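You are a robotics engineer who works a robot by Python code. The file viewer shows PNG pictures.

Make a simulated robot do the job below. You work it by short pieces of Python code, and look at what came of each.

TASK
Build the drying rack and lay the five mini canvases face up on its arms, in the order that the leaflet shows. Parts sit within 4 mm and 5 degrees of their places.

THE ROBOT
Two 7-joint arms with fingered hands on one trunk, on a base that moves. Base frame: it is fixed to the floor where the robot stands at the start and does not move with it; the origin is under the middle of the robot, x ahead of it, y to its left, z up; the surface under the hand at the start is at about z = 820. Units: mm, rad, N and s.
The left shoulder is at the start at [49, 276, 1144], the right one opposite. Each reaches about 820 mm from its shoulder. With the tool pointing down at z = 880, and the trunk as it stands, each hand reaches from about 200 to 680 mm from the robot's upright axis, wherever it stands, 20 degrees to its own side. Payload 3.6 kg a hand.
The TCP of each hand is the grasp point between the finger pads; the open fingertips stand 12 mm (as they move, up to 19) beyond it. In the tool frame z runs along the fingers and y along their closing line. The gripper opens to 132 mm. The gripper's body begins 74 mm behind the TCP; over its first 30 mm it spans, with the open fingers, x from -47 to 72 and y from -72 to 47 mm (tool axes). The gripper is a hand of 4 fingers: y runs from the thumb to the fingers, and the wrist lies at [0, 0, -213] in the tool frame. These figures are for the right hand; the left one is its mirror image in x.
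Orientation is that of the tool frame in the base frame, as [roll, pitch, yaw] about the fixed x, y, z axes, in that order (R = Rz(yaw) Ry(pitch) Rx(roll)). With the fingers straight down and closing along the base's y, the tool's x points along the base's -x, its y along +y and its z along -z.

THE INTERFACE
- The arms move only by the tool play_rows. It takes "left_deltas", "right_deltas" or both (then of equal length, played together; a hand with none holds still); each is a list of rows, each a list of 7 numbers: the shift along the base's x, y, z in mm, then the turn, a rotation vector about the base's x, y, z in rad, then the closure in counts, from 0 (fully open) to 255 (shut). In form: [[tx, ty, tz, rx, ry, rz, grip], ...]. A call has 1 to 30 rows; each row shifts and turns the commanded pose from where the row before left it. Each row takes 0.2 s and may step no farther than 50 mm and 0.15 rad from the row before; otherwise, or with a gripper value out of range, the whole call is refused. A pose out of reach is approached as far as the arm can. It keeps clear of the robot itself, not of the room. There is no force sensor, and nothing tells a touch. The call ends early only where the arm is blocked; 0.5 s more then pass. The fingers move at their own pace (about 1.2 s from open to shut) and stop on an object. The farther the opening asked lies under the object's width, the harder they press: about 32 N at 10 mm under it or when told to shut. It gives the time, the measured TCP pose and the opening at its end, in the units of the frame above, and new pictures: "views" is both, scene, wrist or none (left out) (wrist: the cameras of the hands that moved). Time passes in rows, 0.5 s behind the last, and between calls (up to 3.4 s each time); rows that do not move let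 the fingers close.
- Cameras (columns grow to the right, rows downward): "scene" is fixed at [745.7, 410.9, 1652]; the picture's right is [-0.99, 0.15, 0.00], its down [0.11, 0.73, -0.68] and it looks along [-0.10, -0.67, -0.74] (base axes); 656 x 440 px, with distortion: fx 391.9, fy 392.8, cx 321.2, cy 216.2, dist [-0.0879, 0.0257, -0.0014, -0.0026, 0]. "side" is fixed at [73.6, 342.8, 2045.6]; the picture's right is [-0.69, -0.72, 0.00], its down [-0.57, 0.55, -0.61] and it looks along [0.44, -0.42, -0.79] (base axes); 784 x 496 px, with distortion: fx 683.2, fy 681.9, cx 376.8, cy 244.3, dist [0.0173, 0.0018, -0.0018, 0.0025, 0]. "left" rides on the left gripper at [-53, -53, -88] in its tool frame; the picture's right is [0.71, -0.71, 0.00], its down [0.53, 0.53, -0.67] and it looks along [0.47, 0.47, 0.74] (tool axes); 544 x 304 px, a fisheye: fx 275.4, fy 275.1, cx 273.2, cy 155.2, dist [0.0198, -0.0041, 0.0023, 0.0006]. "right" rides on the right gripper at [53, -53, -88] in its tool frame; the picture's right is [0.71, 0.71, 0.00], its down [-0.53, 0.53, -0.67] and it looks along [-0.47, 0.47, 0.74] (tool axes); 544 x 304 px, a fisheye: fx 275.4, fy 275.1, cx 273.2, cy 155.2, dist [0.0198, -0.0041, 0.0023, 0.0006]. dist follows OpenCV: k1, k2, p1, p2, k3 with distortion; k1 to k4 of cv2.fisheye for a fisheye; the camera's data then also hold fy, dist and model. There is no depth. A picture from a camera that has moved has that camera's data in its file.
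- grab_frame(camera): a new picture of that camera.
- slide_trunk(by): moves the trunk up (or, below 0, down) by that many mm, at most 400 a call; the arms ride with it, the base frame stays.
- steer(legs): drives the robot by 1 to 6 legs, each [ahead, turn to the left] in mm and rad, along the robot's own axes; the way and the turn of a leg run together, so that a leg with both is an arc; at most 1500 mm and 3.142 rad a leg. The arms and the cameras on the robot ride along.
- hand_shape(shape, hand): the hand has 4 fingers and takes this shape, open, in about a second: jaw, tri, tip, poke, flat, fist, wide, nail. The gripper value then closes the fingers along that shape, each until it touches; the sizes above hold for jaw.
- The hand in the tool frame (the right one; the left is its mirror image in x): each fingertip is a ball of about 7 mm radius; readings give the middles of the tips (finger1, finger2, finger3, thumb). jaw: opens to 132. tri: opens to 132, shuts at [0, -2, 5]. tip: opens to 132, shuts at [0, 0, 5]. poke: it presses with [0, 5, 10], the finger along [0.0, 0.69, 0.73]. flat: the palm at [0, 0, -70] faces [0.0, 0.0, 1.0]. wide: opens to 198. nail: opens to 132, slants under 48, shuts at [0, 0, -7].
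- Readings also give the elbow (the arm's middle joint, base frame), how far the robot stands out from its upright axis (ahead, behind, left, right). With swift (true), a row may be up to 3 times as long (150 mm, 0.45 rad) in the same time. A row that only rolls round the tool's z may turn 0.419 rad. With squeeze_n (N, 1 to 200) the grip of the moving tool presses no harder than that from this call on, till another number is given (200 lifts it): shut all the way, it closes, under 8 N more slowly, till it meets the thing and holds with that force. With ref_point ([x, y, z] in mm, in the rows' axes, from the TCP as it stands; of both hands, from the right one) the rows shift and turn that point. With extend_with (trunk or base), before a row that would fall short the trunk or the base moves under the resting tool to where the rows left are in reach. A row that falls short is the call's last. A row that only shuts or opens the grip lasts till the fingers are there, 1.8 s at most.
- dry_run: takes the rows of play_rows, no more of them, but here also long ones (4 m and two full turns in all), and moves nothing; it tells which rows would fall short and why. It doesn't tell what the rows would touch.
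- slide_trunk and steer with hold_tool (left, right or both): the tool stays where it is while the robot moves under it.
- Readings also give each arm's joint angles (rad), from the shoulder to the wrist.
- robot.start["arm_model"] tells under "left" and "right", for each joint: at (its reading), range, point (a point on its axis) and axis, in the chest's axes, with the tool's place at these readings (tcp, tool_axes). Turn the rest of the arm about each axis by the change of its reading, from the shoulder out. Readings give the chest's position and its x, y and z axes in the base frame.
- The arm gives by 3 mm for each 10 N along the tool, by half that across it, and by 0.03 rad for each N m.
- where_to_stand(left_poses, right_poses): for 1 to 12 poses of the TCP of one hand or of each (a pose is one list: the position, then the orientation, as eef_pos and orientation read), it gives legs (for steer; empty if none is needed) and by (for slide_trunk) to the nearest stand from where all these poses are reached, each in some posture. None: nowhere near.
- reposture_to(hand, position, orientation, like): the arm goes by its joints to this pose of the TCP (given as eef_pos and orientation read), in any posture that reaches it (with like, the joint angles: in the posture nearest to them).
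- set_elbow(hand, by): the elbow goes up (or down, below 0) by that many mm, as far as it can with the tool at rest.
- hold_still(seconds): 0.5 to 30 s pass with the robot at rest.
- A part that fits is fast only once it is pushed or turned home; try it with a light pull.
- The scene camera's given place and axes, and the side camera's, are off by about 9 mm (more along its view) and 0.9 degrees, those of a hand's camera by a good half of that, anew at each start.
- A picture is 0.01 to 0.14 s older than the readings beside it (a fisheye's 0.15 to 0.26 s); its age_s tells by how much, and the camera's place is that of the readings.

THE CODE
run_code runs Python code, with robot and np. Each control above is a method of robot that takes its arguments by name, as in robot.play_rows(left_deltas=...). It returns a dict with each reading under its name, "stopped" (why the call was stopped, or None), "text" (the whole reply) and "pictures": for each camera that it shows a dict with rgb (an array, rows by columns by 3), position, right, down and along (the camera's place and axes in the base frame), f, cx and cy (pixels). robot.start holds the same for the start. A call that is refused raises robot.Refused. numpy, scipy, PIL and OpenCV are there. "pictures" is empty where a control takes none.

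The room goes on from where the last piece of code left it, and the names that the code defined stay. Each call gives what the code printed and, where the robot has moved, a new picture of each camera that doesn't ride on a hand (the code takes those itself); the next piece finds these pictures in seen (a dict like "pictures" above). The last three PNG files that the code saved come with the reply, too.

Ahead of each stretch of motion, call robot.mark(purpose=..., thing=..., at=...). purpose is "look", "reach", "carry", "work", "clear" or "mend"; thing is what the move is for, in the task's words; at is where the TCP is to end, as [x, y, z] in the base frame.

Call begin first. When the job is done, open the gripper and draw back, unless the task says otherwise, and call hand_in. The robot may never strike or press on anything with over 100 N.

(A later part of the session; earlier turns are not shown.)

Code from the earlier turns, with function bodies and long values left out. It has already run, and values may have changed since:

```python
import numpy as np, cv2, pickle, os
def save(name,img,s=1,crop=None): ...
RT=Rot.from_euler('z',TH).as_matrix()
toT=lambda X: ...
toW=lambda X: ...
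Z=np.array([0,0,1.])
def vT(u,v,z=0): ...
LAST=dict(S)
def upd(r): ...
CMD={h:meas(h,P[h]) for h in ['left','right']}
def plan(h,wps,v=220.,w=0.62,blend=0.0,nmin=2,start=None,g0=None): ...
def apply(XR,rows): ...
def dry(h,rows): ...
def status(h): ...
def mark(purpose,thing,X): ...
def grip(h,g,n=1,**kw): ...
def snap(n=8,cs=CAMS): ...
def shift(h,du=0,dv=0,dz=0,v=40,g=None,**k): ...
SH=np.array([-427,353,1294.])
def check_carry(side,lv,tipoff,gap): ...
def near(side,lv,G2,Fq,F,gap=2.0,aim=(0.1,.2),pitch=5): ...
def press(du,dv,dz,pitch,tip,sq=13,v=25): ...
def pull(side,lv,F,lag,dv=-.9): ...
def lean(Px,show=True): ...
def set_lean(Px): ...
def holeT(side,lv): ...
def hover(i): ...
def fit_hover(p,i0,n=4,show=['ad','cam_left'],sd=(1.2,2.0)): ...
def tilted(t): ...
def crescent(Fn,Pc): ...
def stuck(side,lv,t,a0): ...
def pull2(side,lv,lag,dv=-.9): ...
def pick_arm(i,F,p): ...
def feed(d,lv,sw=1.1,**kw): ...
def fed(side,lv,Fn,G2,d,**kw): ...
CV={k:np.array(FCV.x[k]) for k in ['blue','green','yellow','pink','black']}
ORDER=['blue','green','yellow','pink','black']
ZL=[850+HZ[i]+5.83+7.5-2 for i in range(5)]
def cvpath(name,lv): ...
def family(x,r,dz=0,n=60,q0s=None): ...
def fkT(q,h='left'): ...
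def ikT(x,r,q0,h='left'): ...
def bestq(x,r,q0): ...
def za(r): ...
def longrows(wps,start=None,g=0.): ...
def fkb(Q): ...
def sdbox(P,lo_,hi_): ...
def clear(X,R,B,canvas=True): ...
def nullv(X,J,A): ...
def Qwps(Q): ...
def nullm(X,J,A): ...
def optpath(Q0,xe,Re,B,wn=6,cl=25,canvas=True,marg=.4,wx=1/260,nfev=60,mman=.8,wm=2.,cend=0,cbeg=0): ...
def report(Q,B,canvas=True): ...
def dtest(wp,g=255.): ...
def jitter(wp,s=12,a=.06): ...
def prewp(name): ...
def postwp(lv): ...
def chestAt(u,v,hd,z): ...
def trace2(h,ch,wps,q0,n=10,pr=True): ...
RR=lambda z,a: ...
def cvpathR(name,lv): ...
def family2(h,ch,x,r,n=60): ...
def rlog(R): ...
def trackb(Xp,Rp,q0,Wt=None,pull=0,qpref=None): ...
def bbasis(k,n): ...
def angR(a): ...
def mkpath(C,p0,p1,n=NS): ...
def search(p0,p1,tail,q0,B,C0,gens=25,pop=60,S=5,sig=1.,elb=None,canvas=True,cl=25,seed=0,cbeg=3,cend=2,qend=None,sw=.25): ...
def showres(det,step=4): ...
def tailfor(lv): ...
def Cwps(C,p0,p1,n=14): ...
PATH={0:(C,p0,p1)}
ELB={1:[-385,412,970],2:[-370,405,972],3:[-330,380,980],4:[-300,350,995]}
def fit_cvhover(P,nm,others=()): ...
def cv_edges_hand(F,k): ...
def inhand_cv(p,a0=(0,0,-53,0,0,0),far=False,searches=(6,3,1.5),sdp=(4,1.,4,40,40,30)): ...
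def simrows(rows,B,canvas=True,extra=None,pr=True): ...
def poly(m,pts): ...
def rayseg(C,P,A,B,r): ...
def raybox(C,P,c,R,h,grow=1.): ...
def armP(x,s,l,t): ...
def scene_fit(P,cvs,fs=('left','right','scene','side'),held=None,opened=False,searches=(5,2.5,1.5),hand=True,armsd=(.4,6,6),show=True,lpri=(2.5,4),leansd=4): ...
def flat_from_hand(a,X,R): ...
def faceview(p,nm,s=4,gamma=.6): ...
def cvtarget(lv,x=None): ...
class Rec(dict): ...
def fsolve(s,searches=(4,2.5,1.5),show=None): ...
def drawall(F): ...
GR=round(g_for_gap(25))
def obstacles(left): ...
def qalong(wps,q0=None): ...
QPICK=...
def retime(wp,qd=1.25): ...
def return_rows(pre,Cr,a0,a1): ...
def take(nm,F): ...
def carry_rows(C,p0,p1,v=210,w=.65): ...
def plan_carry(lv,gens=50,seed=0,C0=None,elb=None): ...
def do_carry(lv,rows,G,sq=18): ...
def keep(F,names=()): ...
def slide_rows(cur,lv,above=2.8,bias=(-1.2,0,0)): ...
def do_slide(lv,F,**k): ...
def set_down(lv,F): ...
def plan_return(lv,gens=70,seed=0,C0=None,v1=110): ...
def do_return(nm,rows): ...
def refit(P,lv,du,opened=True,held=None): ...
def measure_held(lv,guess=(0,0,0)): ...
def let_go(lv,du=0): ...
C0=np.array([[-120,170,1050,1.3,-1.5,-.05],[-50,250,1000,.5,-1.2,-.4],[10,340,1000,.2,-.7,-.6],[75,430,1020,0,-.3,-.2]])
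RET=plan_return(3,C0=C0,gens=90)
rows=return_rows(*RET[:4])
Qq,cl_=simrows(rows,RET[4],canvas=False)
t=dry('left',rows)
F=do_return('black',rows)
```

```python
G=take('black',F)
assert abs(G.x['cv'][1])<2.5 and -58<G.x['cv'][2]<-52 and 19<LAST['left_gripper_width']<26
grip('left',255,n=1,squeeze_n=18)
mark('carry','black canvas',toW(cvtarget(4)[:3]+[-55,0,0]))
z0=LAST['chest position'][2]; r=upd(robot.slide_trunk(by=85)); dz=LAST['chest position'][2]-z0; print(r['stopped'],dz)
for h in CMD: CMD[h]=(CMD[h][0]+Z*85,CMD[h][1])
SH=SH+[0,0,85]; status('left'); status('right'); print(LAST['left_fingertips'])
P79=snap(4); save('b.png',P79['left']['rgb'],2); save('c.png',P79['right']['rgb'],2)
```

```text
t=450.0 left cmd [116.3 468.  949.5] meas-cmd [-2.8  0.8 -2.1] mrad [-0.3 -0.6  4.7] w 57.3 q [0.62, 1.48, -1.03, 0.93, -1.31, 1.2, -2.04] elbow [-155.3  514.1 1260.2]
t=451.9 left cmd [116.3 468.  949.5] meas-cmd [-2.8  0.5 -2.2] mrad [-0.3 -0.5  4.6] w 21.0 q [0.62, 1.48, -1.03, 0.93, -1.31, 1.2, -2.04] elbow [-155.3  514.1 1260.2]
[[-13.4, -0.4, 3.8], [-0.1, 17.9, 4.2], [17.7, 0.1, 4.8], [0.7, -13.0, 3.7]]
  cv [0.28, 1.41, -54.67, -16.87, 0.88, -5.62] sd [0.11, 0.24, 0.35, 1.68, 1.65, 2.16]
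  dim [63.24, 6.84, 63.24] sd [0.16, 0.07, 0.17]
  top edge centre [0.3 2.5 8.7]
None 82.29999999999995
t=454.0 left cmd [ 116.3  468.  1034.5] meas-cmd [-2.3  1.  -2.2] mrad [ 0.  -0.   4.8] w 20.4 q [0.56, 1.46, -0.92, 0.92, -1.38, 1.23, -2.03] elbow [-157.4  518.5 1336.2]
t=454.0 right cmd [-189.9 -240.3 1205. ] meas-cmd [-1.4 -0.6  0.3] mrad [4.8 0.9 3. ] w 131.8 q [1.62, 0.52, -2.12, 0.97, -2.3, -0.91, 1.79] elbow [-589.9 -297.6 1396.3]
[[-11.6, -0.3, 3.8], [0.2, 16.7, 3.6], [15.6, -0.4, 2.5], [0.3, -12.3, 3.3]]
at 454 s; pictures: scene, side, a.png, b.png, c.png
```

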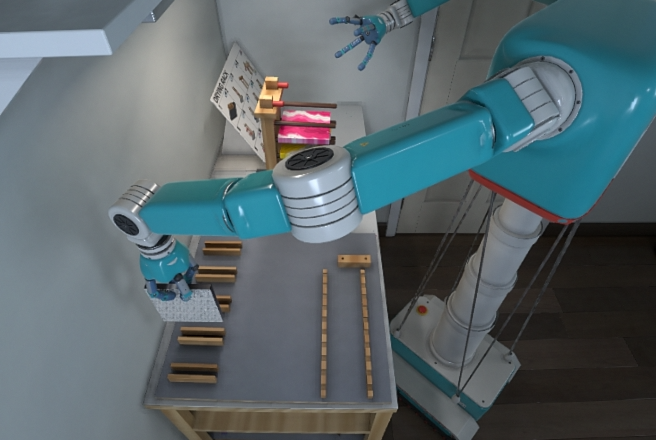

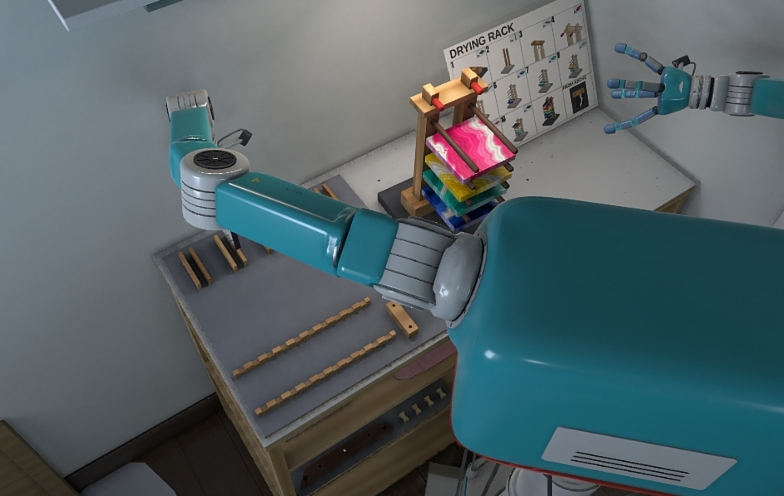

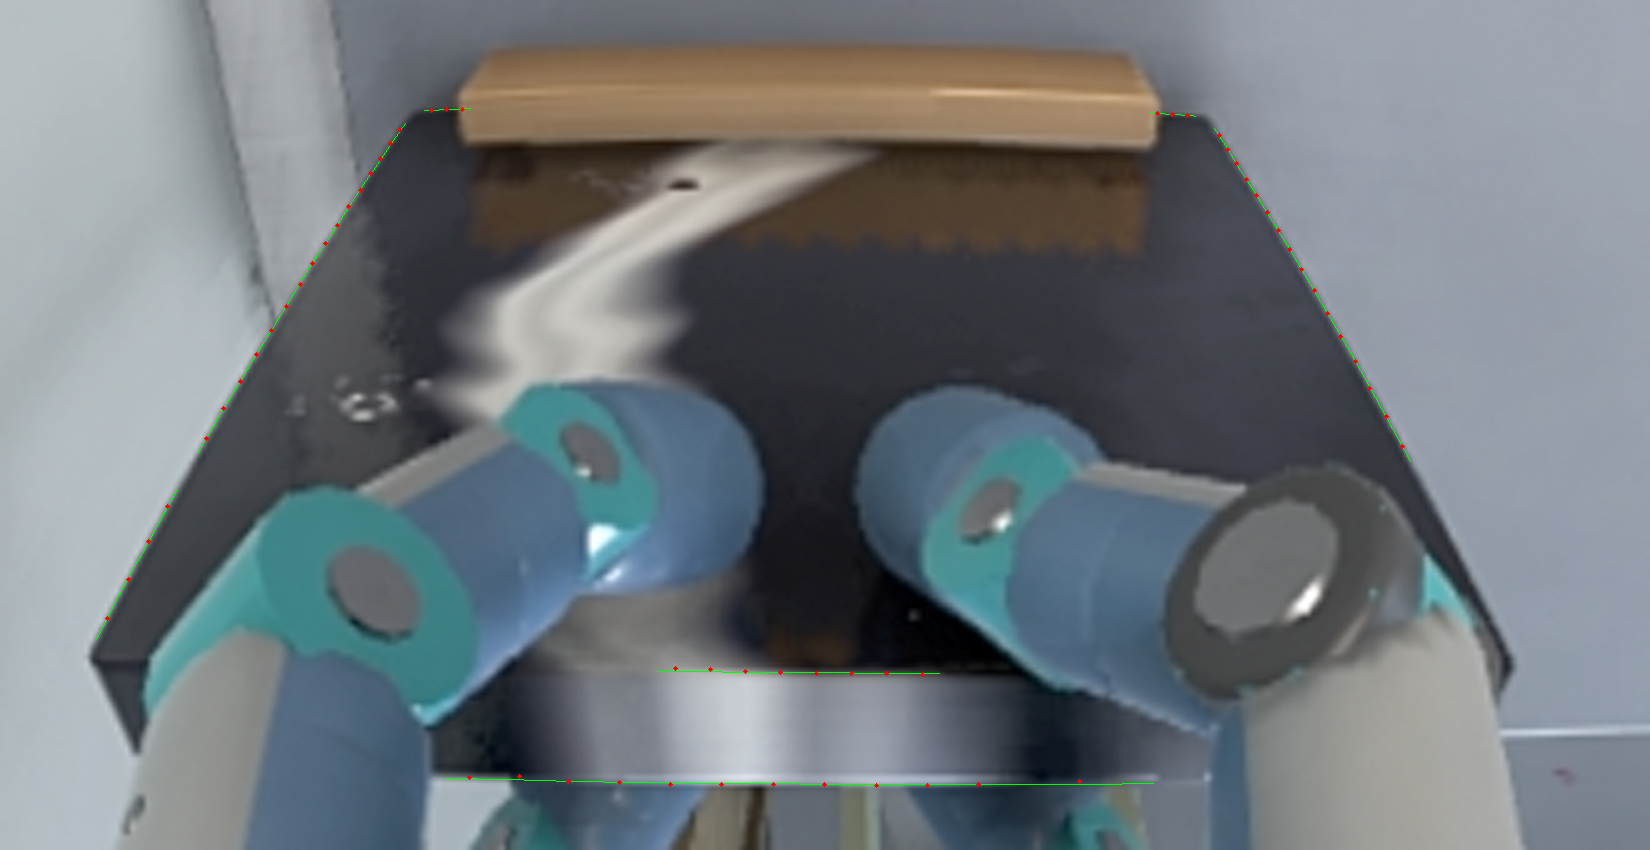

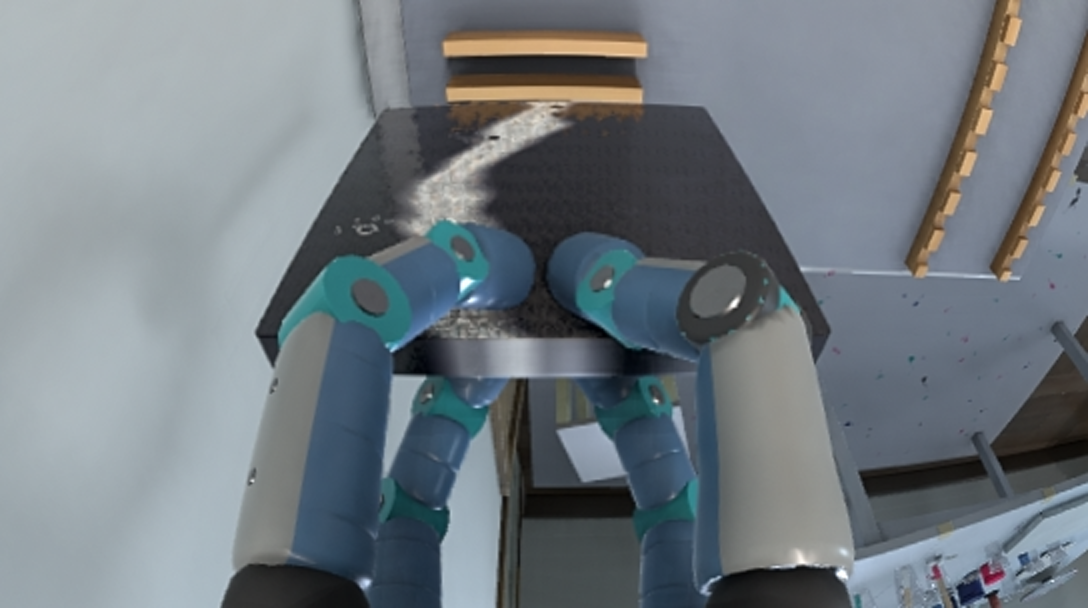

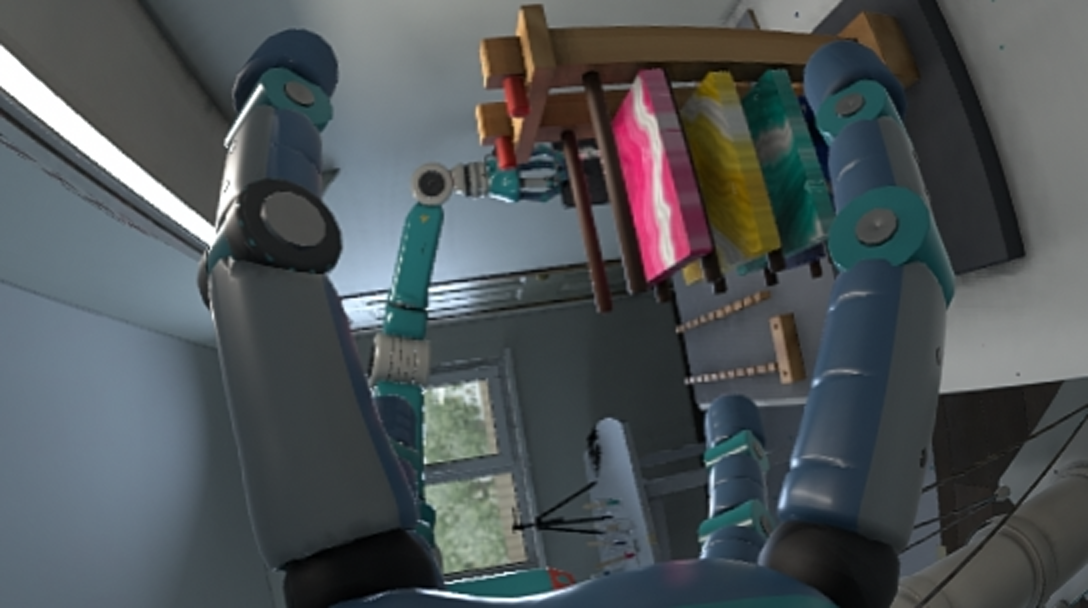

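```python
for k in PATH: print(k,np.round(PATH[k][0],2).tolist(),[np.round(x,2).tolist() for x in PATH[k][1:3]])
print(ZL,ELB,SH,cvtarget(4),toT(CMD['left'][0]),G.x['cv'],CV)
```

```text
0 [[10.13, 313.52, 1016.22, -0.06, -0.14, 0.21], [-65.64, 243.72, 972.65, -0.02, -0.63, 0.08], [-60.05, 232.53, 953.23, 0.04, -1.03, -0.35], [-158.81, 207.84, 932.62, 1.32, -1.37, -0.3]] [[114.0, 299.0, 985.0, 0.04, 0.0, 0.0], [-185.0, 125.0, 947.13, 1.57, -1.57, 0.0]]
1 [[-15.26, 566.01, 1007.05, 0.09, -0.15, 0.14], [-105.35, 426.22, 1021.69, 0.73, -0.25, -0.11], [-52.57, 282.5, 1003.45, 0.11, -0.89, -0.38], [-157.9, 204.55, 965.41, 0.84, -1.65, -0.16]] [[104.66, 552.23, 985.0, 0.04, 0.0, 0.0], [-185.0, 125.0, 996.98, 1.57, -1.57, 0.0]]
2 [[94.36, 223.41, 989.81, 0.14, -0.57, -0.07], [13.09, 254.25, 946.45, 0.02, -1.02, -0.35], [-77.92, 241.09, 995.96, 0.48, -1.49, -0.7], [-158.8, 193.63, 1003.16, 0.87, -1.59, -0.75]] [[117.35, 213.81, 985.0, 0.04, 0.0, 0.0], [-185.0, 125.0, 1046.83, 1.57, -1.57, 0.0]]
3 [[64.5, 388.51, 1035.26, -0.55, -0.19, -0.23], [-49.1, 404.5, 1082.7, 0.1, -0.52, -0.48], [7.03, 306.5, 1007.14, 0.43, -0.54, -0.38], [-144.83, 223.86, 1038.1, 1.15, -2.09, -0.19]] [[110.42, 383.5, 985.0, 0.04, 0.0, 0.0], [-185.0, 125.0, 1096.68, 1.57, -1.57, 0.0]]
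4 [[35.05, 439.82, 1052.0, 0.24, -0.62, -0.15], [-58.18, 311.52, 1082.87, 0.82, -0.44, -0.31], [-68.46, 299.52, 1083.29, 0.63, -1.47, -0.17], [-192.73, 167.73, 1110.62, 1.3, -1.93, 0.1]] [[107.49, 467.72, 985.0, 0.04, 0.0, 0.0], [-185.0, 125.0, 1146.53, 1.57, -1.57, 0.0]]
[936.13, 985.98, 1035.83, 1085.6799999999998, 1135.53] {1: [-385, 412, 970], 2: [-370, 405, 972], 3: [-330, 380, 980], 4: [-300, 350, 995]} [-427.  353. 1379.] [ -89.7    0.  1135.    -6.6  -31.5    0. ] [ 116.3  468.  1034.5] [  0.3   1.4 -54.7 -16.9   0.9  -5.6] {'blue': array([118.8, 298.8, 892.8,  12.5,   1.1,  41.8]), 'green': array([109.7, 552.2, 892. ,   2. ,  -0.5,  40.5]), 'yellow': array([122.4, 213.8, 893.1,   5.2,   1.1,  41. ]), 'pink': array([115.4, 383.5, 892.5,  16.1,   1. ,  46.1]), 'black': array([112.5, 467.7, 892. ,   7. ,  -1.1,  36.9])}
at 454 s; pictures: none, as the robot has not moved
```

```python
import time
lv=4
x0=toT(CMD['left'][0]); a0=np.array([x0[0],x0[1],x0[2],.041,0,0]); a1=np.array([-184,130,cvtarget(4)[2]+10.5,np.pi/2,-np.pi/2,0]); B=obstacles([])
print(np.abs(RT@angR(a0[3:][None,None])[0,0]-CMD['left'][1]).max())
q0_=np.array(LAST['left_joint angles'])
cands=[]
for nm,C0 in [('p2',np.array(PATH[2][0])+np.array([[-30,190,70,0,0,0],[-30,110,110,0,0,0],[0,50,90,0,0,0],[0,10,100,0,0,0]])),('p3',np.array(PATH[3][0])+np.array([[0,60,50,0,0,0],[0,30,50,0,0,0],[-30,10,60,0,0,0],[0,0,60,0,0,0]])),('p4',np.array(PATH[4][0])+np.array([[0,0,30,0,0,0],[0,0,10,0,0,0],[0,0,0,0,0,0],[0,0,0,0,0,0]]))]:
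    t=time.time()
    Cl,f,det=search(a0,a1,tailfor(4),q0_,B,C0,gens=45,sig=.6,elb=np.array([-365,402,1058]),seed=0,cbeg=20,cend=6); print(nm,f,time.time()-t); showres(det,11); cands.append((f,Cl,det))
```

```text
5.551115123125783e-15
p2 5.139937270428582 18.620033979415894
c0 [3.6] c1 [[1.4 2.  1.5 1.4 1.4]] minman [0.4 0.5 0.4 0.3 0.3] margin [0.2 0.2 0.2 0.2 0.2] elbow end [[-383.0, 405.0, 1055.0], [-418.0, 403.0, 1051.0], [-339.0, 402.0, 1065.0], [-347.0, 403.0, 1063.0], [-371.0, 405.0, 1057.0]]
0 [0.58, 1.44, -0.92, 0.9, -1.38, 1.24, -2.04] tcp [116.0, 468.0, 1035.0] z [0.0, 0.0, -1.0] a [0.04, -1.0, 0.0] clr 38 man 1.09
11 [-0.35, 1.62, -0.4, 1.68, -0.68, 0.01, -2.06] tcp [62.0, 379.0, 1027.0] z [0.54, -0.5, -0.67] a [0.22, -0.69, 0.69] clr 39 man 0.39
22 [-0.42, 1.26, -0.4, 2.17, -0.71, -0.92, -2.23] tcp [-31.0, 302.0, 1055.0] z [0.88, -0.37, -0.3] a [0.18, -0.31, 0.93] clr 114 man 0.89
33 [-0.24, 0.63, -0.67, 2.27, -1.21, -1.48, -2.48] tcp [-132.0, 225.0, 1091.0] z [1.0, -0.07, -0.04] a [0.04, -0.04, 1.0] clr 71 man 1.33
43 [-0.02, 0.27, -0.82, 2.21, -1.42, -1.63, -2.77] tcp [-184.0, 130.0, 1146.0] z [1.0, -0.0, -0.0] a [0.0, 0.0, 1.0] clr 9 man 1.44
p3 6.403765106313996 19.165757417678833
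c0 [4.4] c1 [[1.7 1.9 2.1 2.3 2.3]] minman [0.3 0.4 0.4 0.3 0.2] margin [0.2 0.2 0.2 0.2 0.2] elbow end [[-368.0, 406.0, 1058.0], [-335.0, 402.0, 1066.0], [-332.0, 402.0, 1068.0], [-412.0, 406.0, 1052.0], [-400.0, 406.0, 1053.0]]
0 [0.58, 1.44, -0.92, 0.9, -1.38, 1.24, -2.04] tcp [116.0, 468.0, 1035.0] z [0.0, 0.0, -1.0] a [0.04, -1.0, 0.0] clr 38 man 1.09
11 [0.19, 2.12, -0.96, 1.8, -0.88, 0.44, -1.95] tcp [34.0, 441.0, 1127.0] z [0.31, -0.22, -0.92] a [0.02, -0.97, 0.24] clr 86 man 0.54
22 [-0.32, 2.3, -0.71, 2.15, -0.63, -0.36, -1.72] tcp [3.0, 395.0, 1122.0] z [0.59, -0.3, -0.75] a [0.25, -0.82, 0.52] clr 94 man 0.43
33 [-0.37, 1.46, -0.63, 2.32, -0.9, -1.15, -1.86] tcp [-69.0, 298.0, 1094.0] z [0.88, -0.43, -0.19] a [0.15, -0.14, 0.98] clr 106 man 0.79
43 [0.02, 0.3, -0.85, 2.21, -1.39, -1.69, -2.76] tcp [-184.0, 130.0, 1146.0] z [1.0, -0.0, -0.0] a [0.0, 0.0, 1.0] clr 9 man 1.42
p4 6.5962004003775006 17.236835479736328
c0 [4.4] c1 [[1.6 1.8 2.6 2.1 2.8]] minman [0.4 0.4 0.4 0.3 0.3] margin [0.2 0.2 0.1 0.2 0.2] elbow end [[-373.0, 406.0, 1057.0], [-341.0, 403.0, 1065.0], [-319.0, 400.0, 1072.0], [-409.0, 405.0, 1052.0], [-417.0, 404.0, 1051.0]]
0 [0.58, 1.44, -0.92, 0.9, -1.38, 1.24, -2.04] tcp [116.0, 468.0, 1035.0] z [0.0, 0.0, -1.0] a [0.04, -1.0, 0.0] clr 38 man 1.09
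11 [0.03, 2.19, -0.92, 1.96, -0.68, 0.2, -1.55] tcp [0.0, 421.0, 1113.0] z [0.34, -0.29, -0.9] a [0.49, -0.76, 0.43] clr 125 man 0.4
22 [-0.4, 2.15, -0.63, 2.29, -0.58, -0.67, -1.42] tcp [-29.0, 356.0, 1106.0] z [0.67, -0.39, -0.63] a [0.48, -0.42, 0.77] clr 129 man 0.41
33 [-0.35, 1.36, -0.71, 2.3, -1.19, -1.19, -1.78] tcp [-96.0, 273.0, 1107.0] z [0.85, -0.52, -0.02] a [0.02, -0.01, 1.0] clr 72 man 0.93
43 [0.0, 0.29, -0.84, 2.21, -1.4, -1.67, -2.77] tcp [-184.0, 130.0, 1146.0] z [1.0, -0.0, -0.0] a [0.0, 0.0, 1.0] clr 9 man 1.42
at 454 s; pictures: none, as the robot has not moved
```

```python
def carry_rows4(C,v=210,w=.65):
    X0,R0=CMD['left']; wps=Cwps(C,a0,a1,30); wp=[(x,r,255,v if i<26 else 120) for i,(n,x,r) in enumerate(wps[1:])]
    return plan('left',retime(wp),w=w,blend=.05)
res4=[]
for seed in (1,2):
    Cl,f,det=search(a0,a1,tailfor(4),q0_,B,cands[0][1],gens=60,sig=.45,elb=np.array([-365,402,1058]),seed=seed,cbeg=20,cend=6); print(f); showres(det,11)
    rows=carry_rows4(Cl); simrows(rows,B); print(dry('left',rows))
    print('with the slide-in:',dtest([(0,)+apply(CMD['left'],rows[:i]) for i in list(range(2,len(rows),2))+[len(rows)]]+postwp(4)[1:]))
    res4.append((f,Cl,rows))
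```

```text
5.03945528035875
c0 [3.6] c1 [[1.4 1.5 1.3 1.6 1.4]] minman [0.5 0.4 0.5 0.6 0.5] margin [0.2 0.2 0.2 0.2 0.2] elbow end [[-372.0, 405.0, 1057.0], [-342.0, 403.0, 1064.0], [-369.0, 405.0, 1058.0], [-396.0, 404.0, 1053.0], [-374.0, 405.0, 1057.0]]
0 [0.58, 1.44, -0.92, 0.9, -1.38, 1.24, -2.04] tcp [116.0, 468.0, 1035.0] z [0.0, 0.0, -1.0] a [0.04, -1.0, 0.0] clr 38 man 1.09
11 [-0.48, 1.53, -0.24, 1.75, -0.46, -0.14, -2.17] tcp [57.0, 379.0, 1031.0] z [0.64, -0.49, -0.59] a [0.33, -0.52, 0.79] clr 39 man 0.55
22 [-0.33, 1.09, -0.41, 2.18, -0.62, -1.08, -2.4] tcp [-28.0, 291.0, 1048.0] z [0.92, -0.24, -0.31] a [0.24, -0.26, 0.93] clr 115 man 1.08
33 [-0.19, 0.61, -0.68, 2.28, -1.13, -1.54, -2.58] tcp [-130.0, 215.0, 1090.0] z [0.99, -0.04, -0.1] a [0.1, -0.07, 0.99] clr 63 man 1.33
43 [0.0, 0.29, -0.84, 2.21, -1.4, -1.67, -2.77] tcp [-184.0, 130.0, 1146.0] z [1.0, -0.0, -0.0] a [0.0, 0.0, 1.0] clr 9 man 1.44
1 [115.0, 466.0, 1034.0] q [0.55, 1.46, -0.9, 0.92, -1.36, 1.22, -2.04] clr 38 man 1.09
3 [109.0, 454.0, 1033.0] q [0.37, 1.53, -0.8, 1.04, -1.14, 1.03, -2.0] clr 35 man 1.04
5 [100.0, 438.0, 1032.0] q [0.12, 1.61, -0.69, 1.21, -0.88, 0.75, -2.01] clr 31 man 0.86
7 [87.0, 419.0, 1031.0] q [-0.16, 1.65, -0.52, 1.42, -0.61, 0.41, -2.08] clr 29 man 0.58
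9 [68.0, 393.0, 1031.0] q [-0.43, 1.58, -0.29, 1.64, -0.47, 0.04, -2.16] clr 33 man 0.51
11 [38.0, 357.0, 1033.0] q [-0.48, 1.47, -0.26, 1.89, -0.46, -0.4, -2.18] clr 53 man 0.63
13 [-4.0, 313.0, 1042.0] q [-0.39, 1.25, -0.36, 2.11, -0.52, -0.88, -2.31] clr 91 man 0.93
15 [-62.0, 264.0, 1060.0] q [-0.27, 0.92, -0.5, 2.24, -0.77, -1.28, -2.47] clr 100 man 1.2
17 [-125.0, 218.0, 1088.0] q [-0.19, 0.63, -0.68, 2.28, -1.1, -1.53, -2.57] clr 65 man 1.32
19 [-172.0, 170.0, 1122.0] q [-0.09, 0.42, -0.82, 2.25, -1.34, -1.65, -2.67] clr 23 man 1.38
21 [-184.0, 134.0, 1143.0] q [0.0, 0.31, -0.85, 2.21, -1.4, -1.68, -2.76] clr 8 man 1.44
rows 22 max step 41.6 0.129 end q [0.01, 0.3, -0.85, 2.21, -1.4, -1.69, -2.77] elbow [-369.  404. 1058.] min margin 0.24 max joint step per row 0.25
every row is in reach
with the slide-in: every row is in reach
5.093229038935249
c0 [3.7] c1 [[1.3 1.5 1.4 1.6 1.4]] minman [0.4 0.4 0.4 0.2 0.3] margin [0.2 0.2 0.2 0.2 0.2] elbow end [[-376.0, 405.0, 1056.0], [-390.0, 405.0, 1054.0], [-342.0, 402.0, 1064.0], [-353.0, 403.0, 1061.0], [-382.0, 405.0, 1055.0]]
0 [0.58, 1.44, -0.92, 0.9, -1.38, 1.24, -2.04] tcp [116.0, 468.0, 1035.0] z [0.0, 0.0, -1.0] a [0.04, -1.0, 0.0] clr 38 man 1.09
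11 [-0.27, 1.57, -0.46, 1.63, -0.77, 0.03, -1.88] tcp [63.0, 374.0, 1011.0] z [0.54, -0.51, -0.67] a [0.32, -0.62, 0.72] clr 40 man 0.42
22 [-0.36, 1.2, -0.47, 2.1, -0.79, -0.9, -2.18] tcp [-29.0, 291.0, 1035.0] z [0.88, -0.39, -0.28] a [0.18, -0.28, 0.94] clr 106 man 1.01
33 [-0.22, 0.62, -0.7, 2.28, -1.17, -1.5, -2.53] tcp [-136.0, 217.0, 1088.0] z [0.99, -0.07, -0.07] a [0.07, -0.07, 1.0] clr 62 man 1.33
43 [-0.01, 0.28, -0.83, 2.21, -1.41, -1.66, -2.77] tcp [-184.0, 130.0, 1146.0] z [1.0, -0.0, -0.0] a [0.0, 0.0, 1.0] clr 9 man 1.44
1 [115.0, 466.0, 1034.0] q [0.56, 1.45, -0.91, 0.92, -1.36, 1.22, -2.02] clr 38 man 1.1
3 [108.0, 450.0, 1028.0] q [0.39, 1.53, -0.83, 1.08, -1.2, 1.01, -1.89] clr 36 man 1.07
5 [98.0, 429.0, 1021.0] q [0.19, 1.61, -0.76, 1.28, -1.03, 0.69, -1.78] clr 33 man 0.86
7 [83.0, 402.0, 1015.0] q [-0.03, 1.65, -0.67, 1.48, -0.86, 0.31, -1.78] clr 32 man 0.5
9 [59.0, 369.0, 1011.0] q [-0.3, 1.55, -0.44, 1.66, -0.77, -0.02, -1.89] clr 42 man 0.43
11 [22.0, 332.0, 1017.0] q [-0.39, 1.42, -0.4, 1.87, -0.8, -0.41, -1.95] clr 67 man 0.62
13 [-21.0, 297.0, 1032.0] q [-0.37, 1.25, -0.47, 2.07, -0.78, -0.83, -2.13] clr 105 man 0.95
15 [-71.0, 263.0, 1055.0] q [-0.3, 0.97, -0.56, 2.21, -0.89, -1.21, -2.34] clr 89 man 1.2
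17 [-131.0, 220.0, 1086.0] q [-0.22, 0.66, -0.7, 2.28, -1.15, -1.5, -2.52] clr 64 man 1.32
19 [-174.0, 170.0, 1121.0] q [-0.11, 0.42, -0.81, 2.26, -1.34, -1.63, -2.67] clr 22 man 1.36
21 [-184.0, 134.0, 1143.0] q [-0.01, 0.31, -0.84, 2.22, -1.4, -1.67, -2.76] clr 8 man 1.43
rows 22 max step 41.2 0.128 end q [0.0, 0.29, -0.84, 2.21, -1.4, -1.67, -2.77] elbow [-373.  405. 1057.] min margin 0.23 max joint step per row 0.22
every row is in reach
with the slide-in: every row is in reach
at 454 s; pictures: scene, side
```

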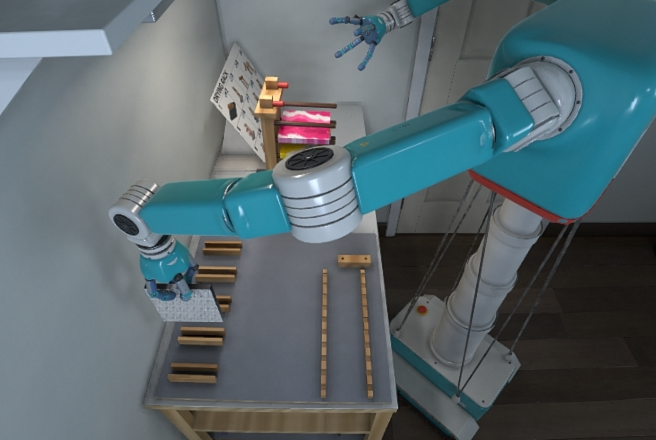

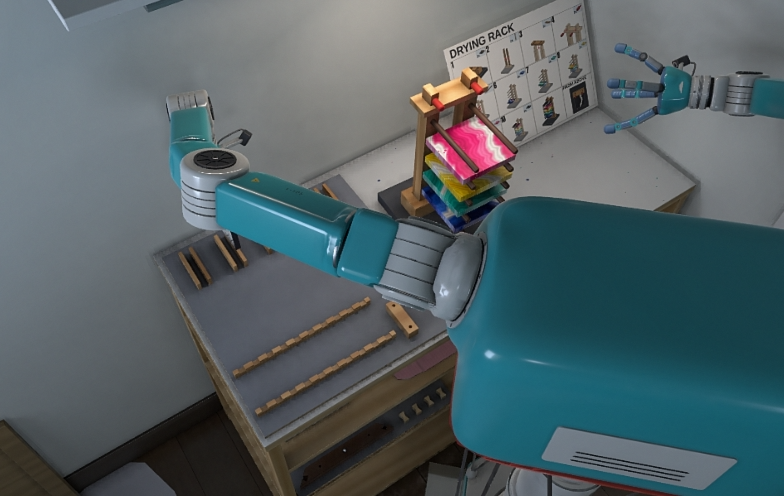

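```python
F=do_carry(4,res4[0][2],G)
print(F.x['black'].round(1))
```

```text
t=459.1 left cmd [-184.   130.  1145.5] meas-cmd [-2.2 -0.9 -1.7] mrad [-1.5  1.7  4.3] w 20.7 q [-0.01, 0.27, -0.84, 2.2, -1.42, -1.66, -2.77] elbow [-379.9  403.7 1057.6]
[[-11.6, -0.3, 3.8], [-0.1, 15.4, 3.2], [15.6, -0.4, 2.5], [0.7, -10.9, 2.7]]
guess [-131.5  129.6 1142.3    4.1  -15.2    3.4]
  L [0.55, 45.03, 849.84, -0.44, -13.02, -1.4] sd [0.34, 0.27, 0.14, 1.33, 1.86, 4.42]
  R [0.29, -44.84, 850.03, -0.03, -12.05, -3.83] sd [0.34, 0.26, 0.14, 1.26, 1.67, 3.97]
  blue [-88.28, 0.93, 935.65, 2.56, -29.86, 0.94] sd [0.49, 0.48, 0.42, 3.84, 3.78, 4.56]
  blue_d [63.4, 63.4, 7.43] sd [0.12, 0.12, 0.1]
  green [-87.41, -0.26, 985.6, 5.16, -26.37, 17.03] sd [0.34, 0.37, 0.26, 3.56, 3.18, 3.96]
  green_d [63.42, 63.42, 7.48] sd [0.11, 0.12, 0.09]
  yellow [-90.67, -0.92, 1035.65, -5.13, -23.99, 0.47] sd [0.28, 0.31, 0.24, 3.2, 2.75, 3.48]
  yellow_d [63.36, 63.51, 7.49] sd [0.11, 0.12, 0.08]
  pink [-88.72, 0.67, 1085.05, -0.52, -28.36, 18.41] sd [0.26, 0.3, 0.22, 2.73, 2.01, 2.8]
  pink_d [63.41, 63.38, 7.41] sd [0.1, 0.12, 0.06]
  black [-133.57, 129.38, 1141.58, 1.36, 1.29, -1.04] sd [0.28, 0.31, 0.27, 1.8, 2.07, 1.95]
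  black_d [63.01, 63.22, 5.81] sd [0.16, 0.12, 0.05]
  cam_left [-0.38, 0.9, 1.16, 0.51, -5.42, 3.24] sd [0.5, 0.44, 0.4, 1.73, 1.7, 1.2]
  cam_right [1.74, -0.12, 0.05, 0.01, 1.04, 0.96] sd [0.63, 0.75, 0.58, 1.81, 1.48, 1.47]
tcp [-185.9  129.8 1143.2]
[-133.6  129.4 1141.6    1.4    1.3   -1. ]
at 459 s; pictures: scene, side, a.png, b.png, c.png
```

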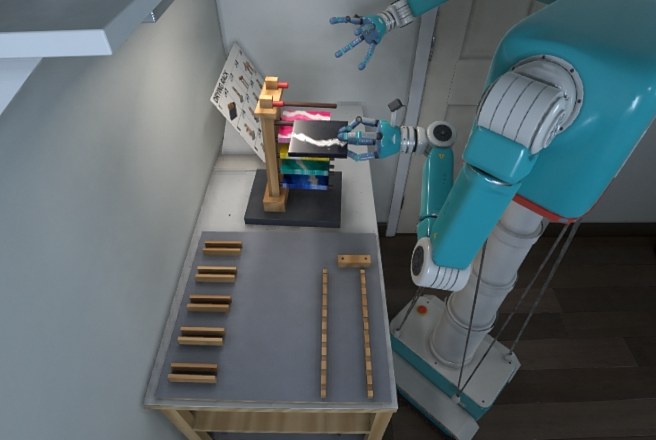

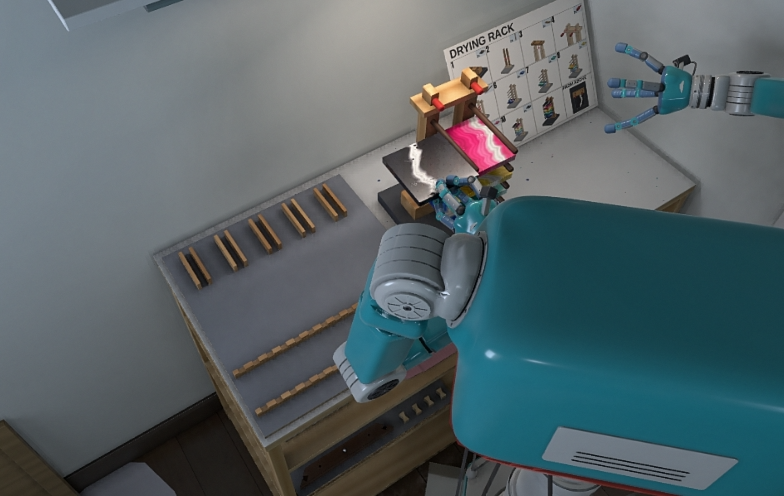

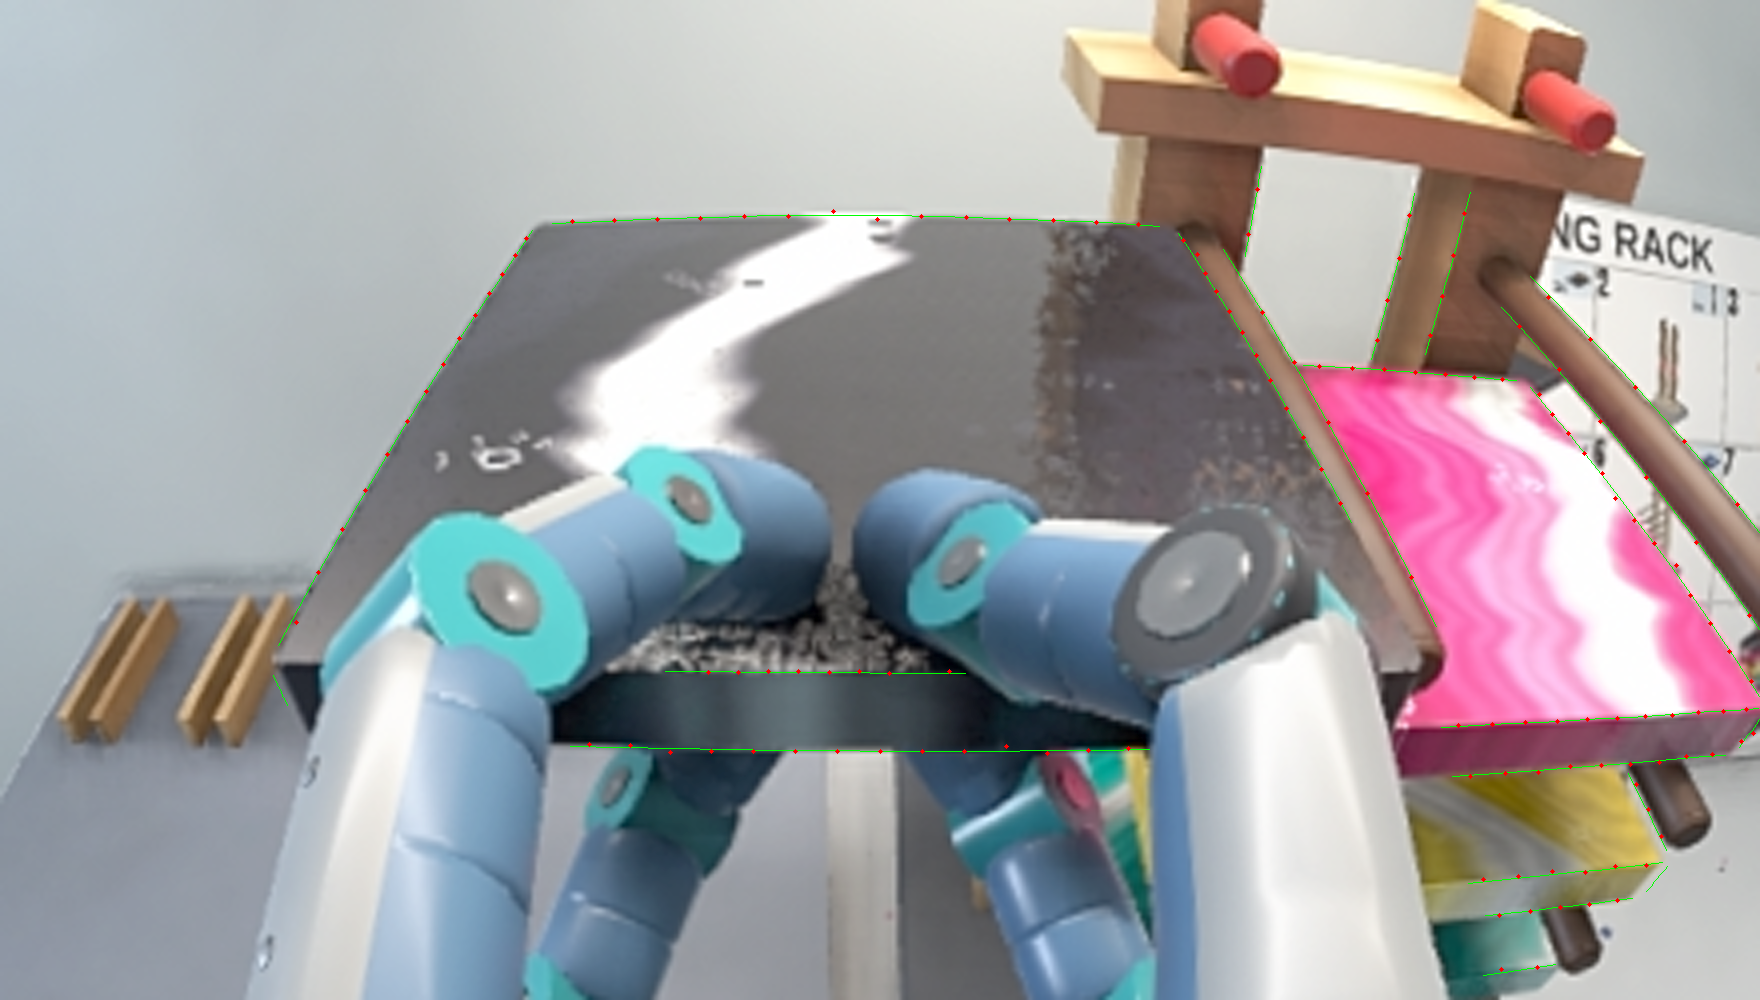

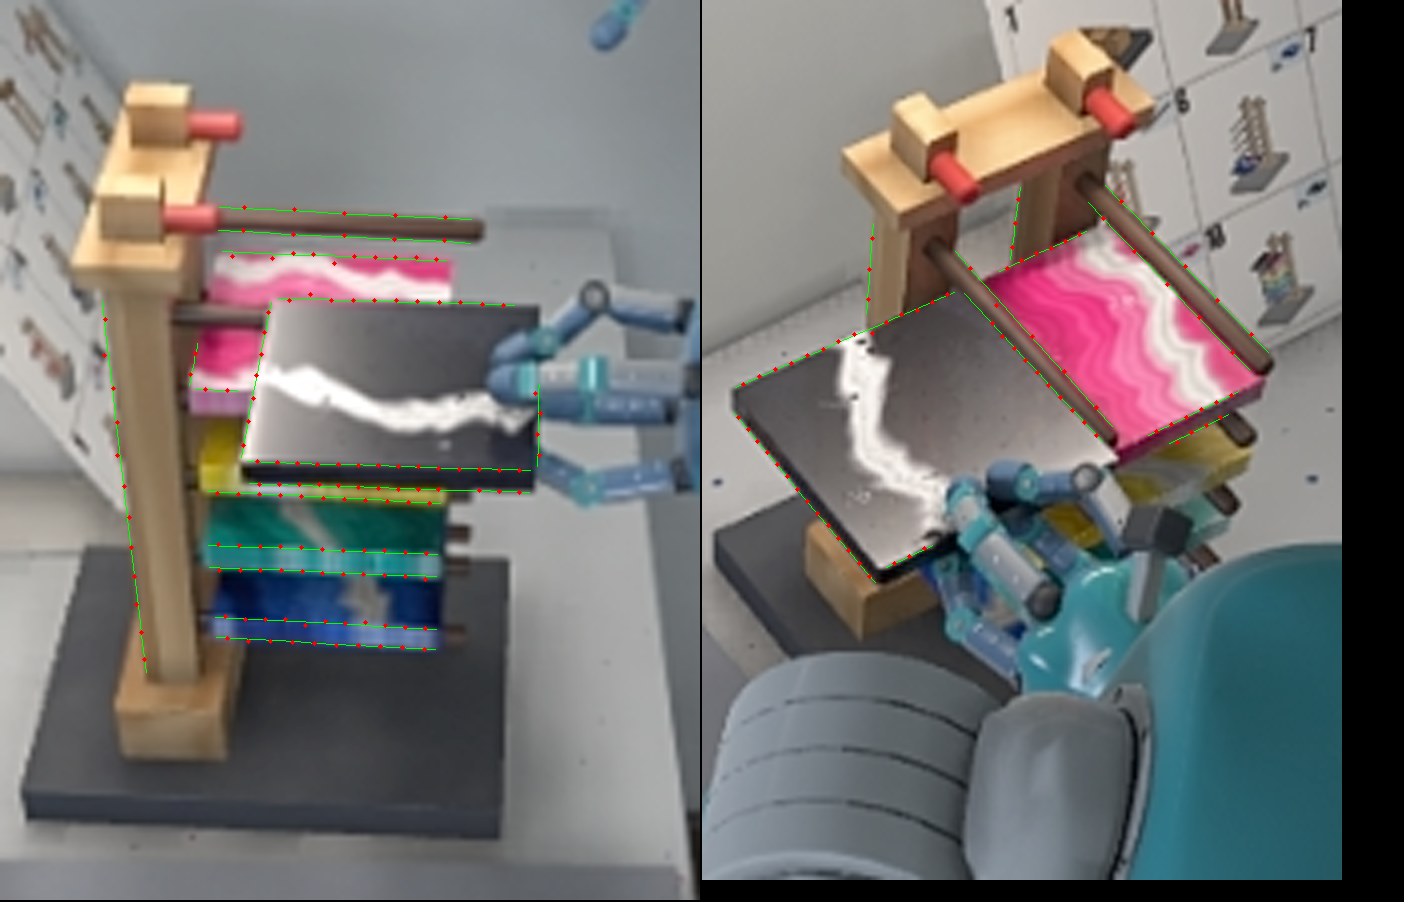

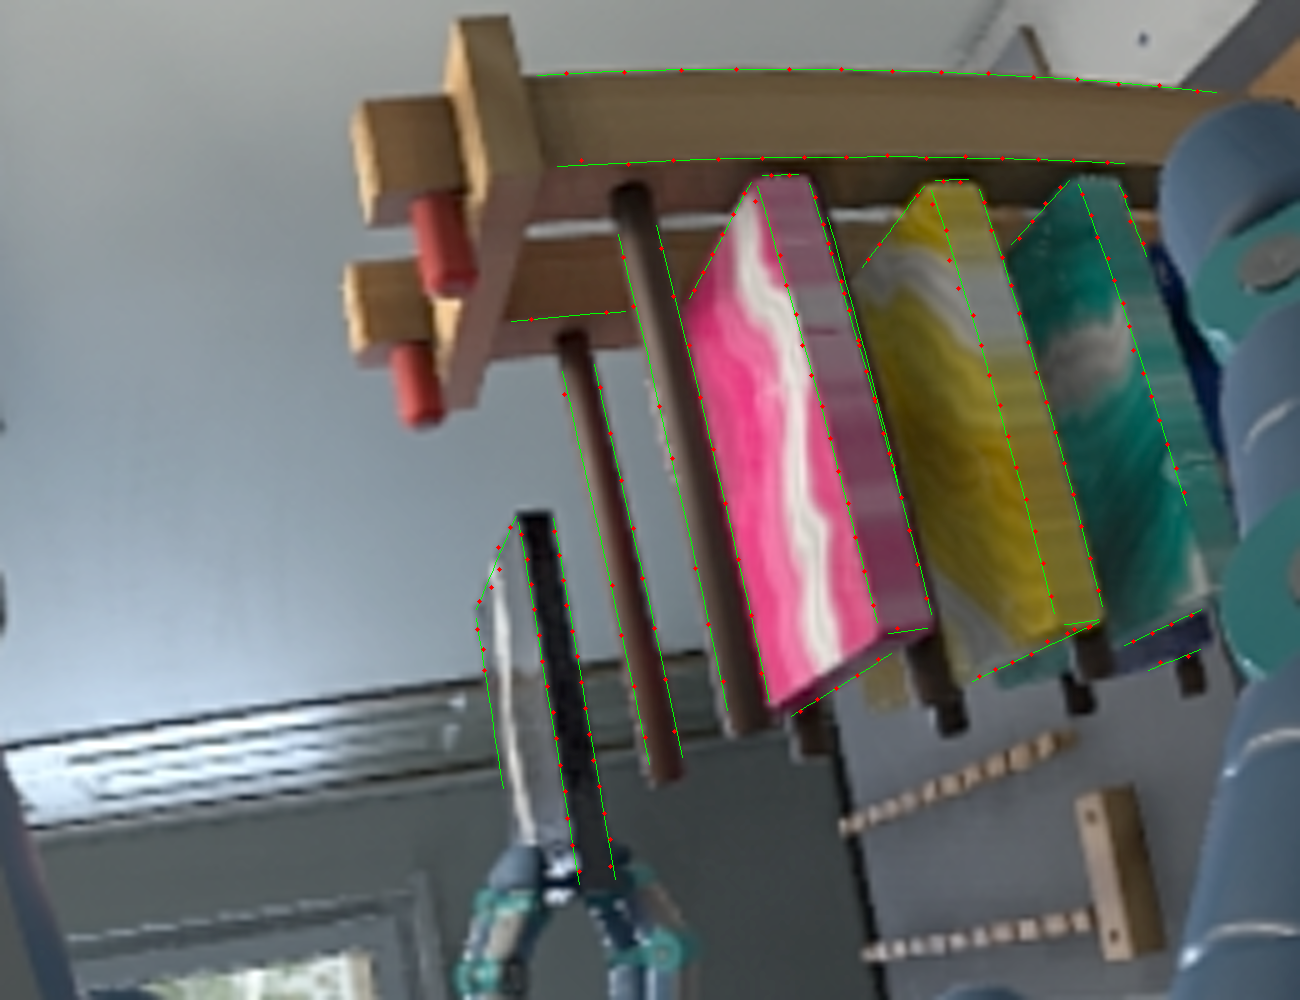

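```python
F=do_slide(4,F,bias=(0.4,-1.5,-0.8))
```

```text
target [ -89.4    0.  1135.2  -10.1  -31.     0. ] tcp mid [-184.9    0.6 1147.5] end [-139.5   -0.9 1139.5]
rows 10 max step 29.0 0.015 end q [0.32, 0.06, -0.73, 1.7, -1.35, -1.59, -2.65] elbow [-351.  282. 1073.] min margin 0.24 max joint step per row 0.1
t=461.6 left cmd [-139.5   -0.9 1139.5] meas-cmd [-1.7 -0.5 -2. ] mrad [ 0.1 -0.2  3. ] w 20.6 q [0.31, 0.05, -0.73, 1.71, -1.36, -1.6, -2.65] elbow [-352.   281.6 1073.7]
  L [0.5, 44.92, 849.85, 1.0, -13.25, 0.47] sd [0.34, 0.27, 0.15, 1.68, 2.28, 5.62]
  R [0.33, -44.89, 849.98, -0.34, -12.31, -2.05] sd [0.35, 0.28, 0.15, 1.79, 1.94, 5.33]
  blue [-88.18, 0.9, 935.67, 2.72, -29.55, 2.15] sd [0.41, 0.43, 0.41, 3.8, 3.76, 4.32]
  blue_d [63.4, 63.4, 7.43] sd [0.12, 0.12, 0.1]
  green [-87.57, -0.09, 985.55, 6.46, -24.84, 17.28] sd [0.31, 0.31, 0.27, 3.46, 3.22, 3.65]
  green_d [63.42, 63.43, 7.5] sd [0.11, 0.12, 0.09]
  yellow [-90.52, -0.46, 1035.38, -1.03, -24.04, -0.52] sd [0.28, 0.31, 0.25, 3.23, 2.65, 2.73]
  yellow_d [63.36, 63.44, 7.54] sd [0.11, 0.12, 0.07]
  pink [-88.85, 0.27, 1085.3, 1.24, -25.41, 16.31] sd [0.27, 0.31, 0.24, 3.06, 2.35, 2.86]
  pink_d [63.37, 63.38, 7.43] sd [0.1, 0.12, 0.06]
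  black [-88.99, -1.27, 1136.34, -12.14, -28.25, -2.71] sd [0.3, 0.3, 0.25, 1.98, 2.07, 2.37]
  black_d [63.29, 63.21, 5.83] sd [0.16, 0.12, 0.05]
  cam_left [0.58, 1.96, 0.74, -1.52, -3.17, 2.0] sd [0.54, 0.44, 0.36, 1.97, 2.63, 2.18]
  cam_right [1.62, -0.81, 0.68, -0.52, 2.57, 1.26] sd [0.65, 0.73, 0.58, 1.81, 1.65, 1.49]
tcp [-141.6   -0.8 1136.5] off target [ 0.4 -1.3  1.1 -2.   2.8 -2.7]
at 462 s; pictures: scene, side, a.png, b.png, c.png
```

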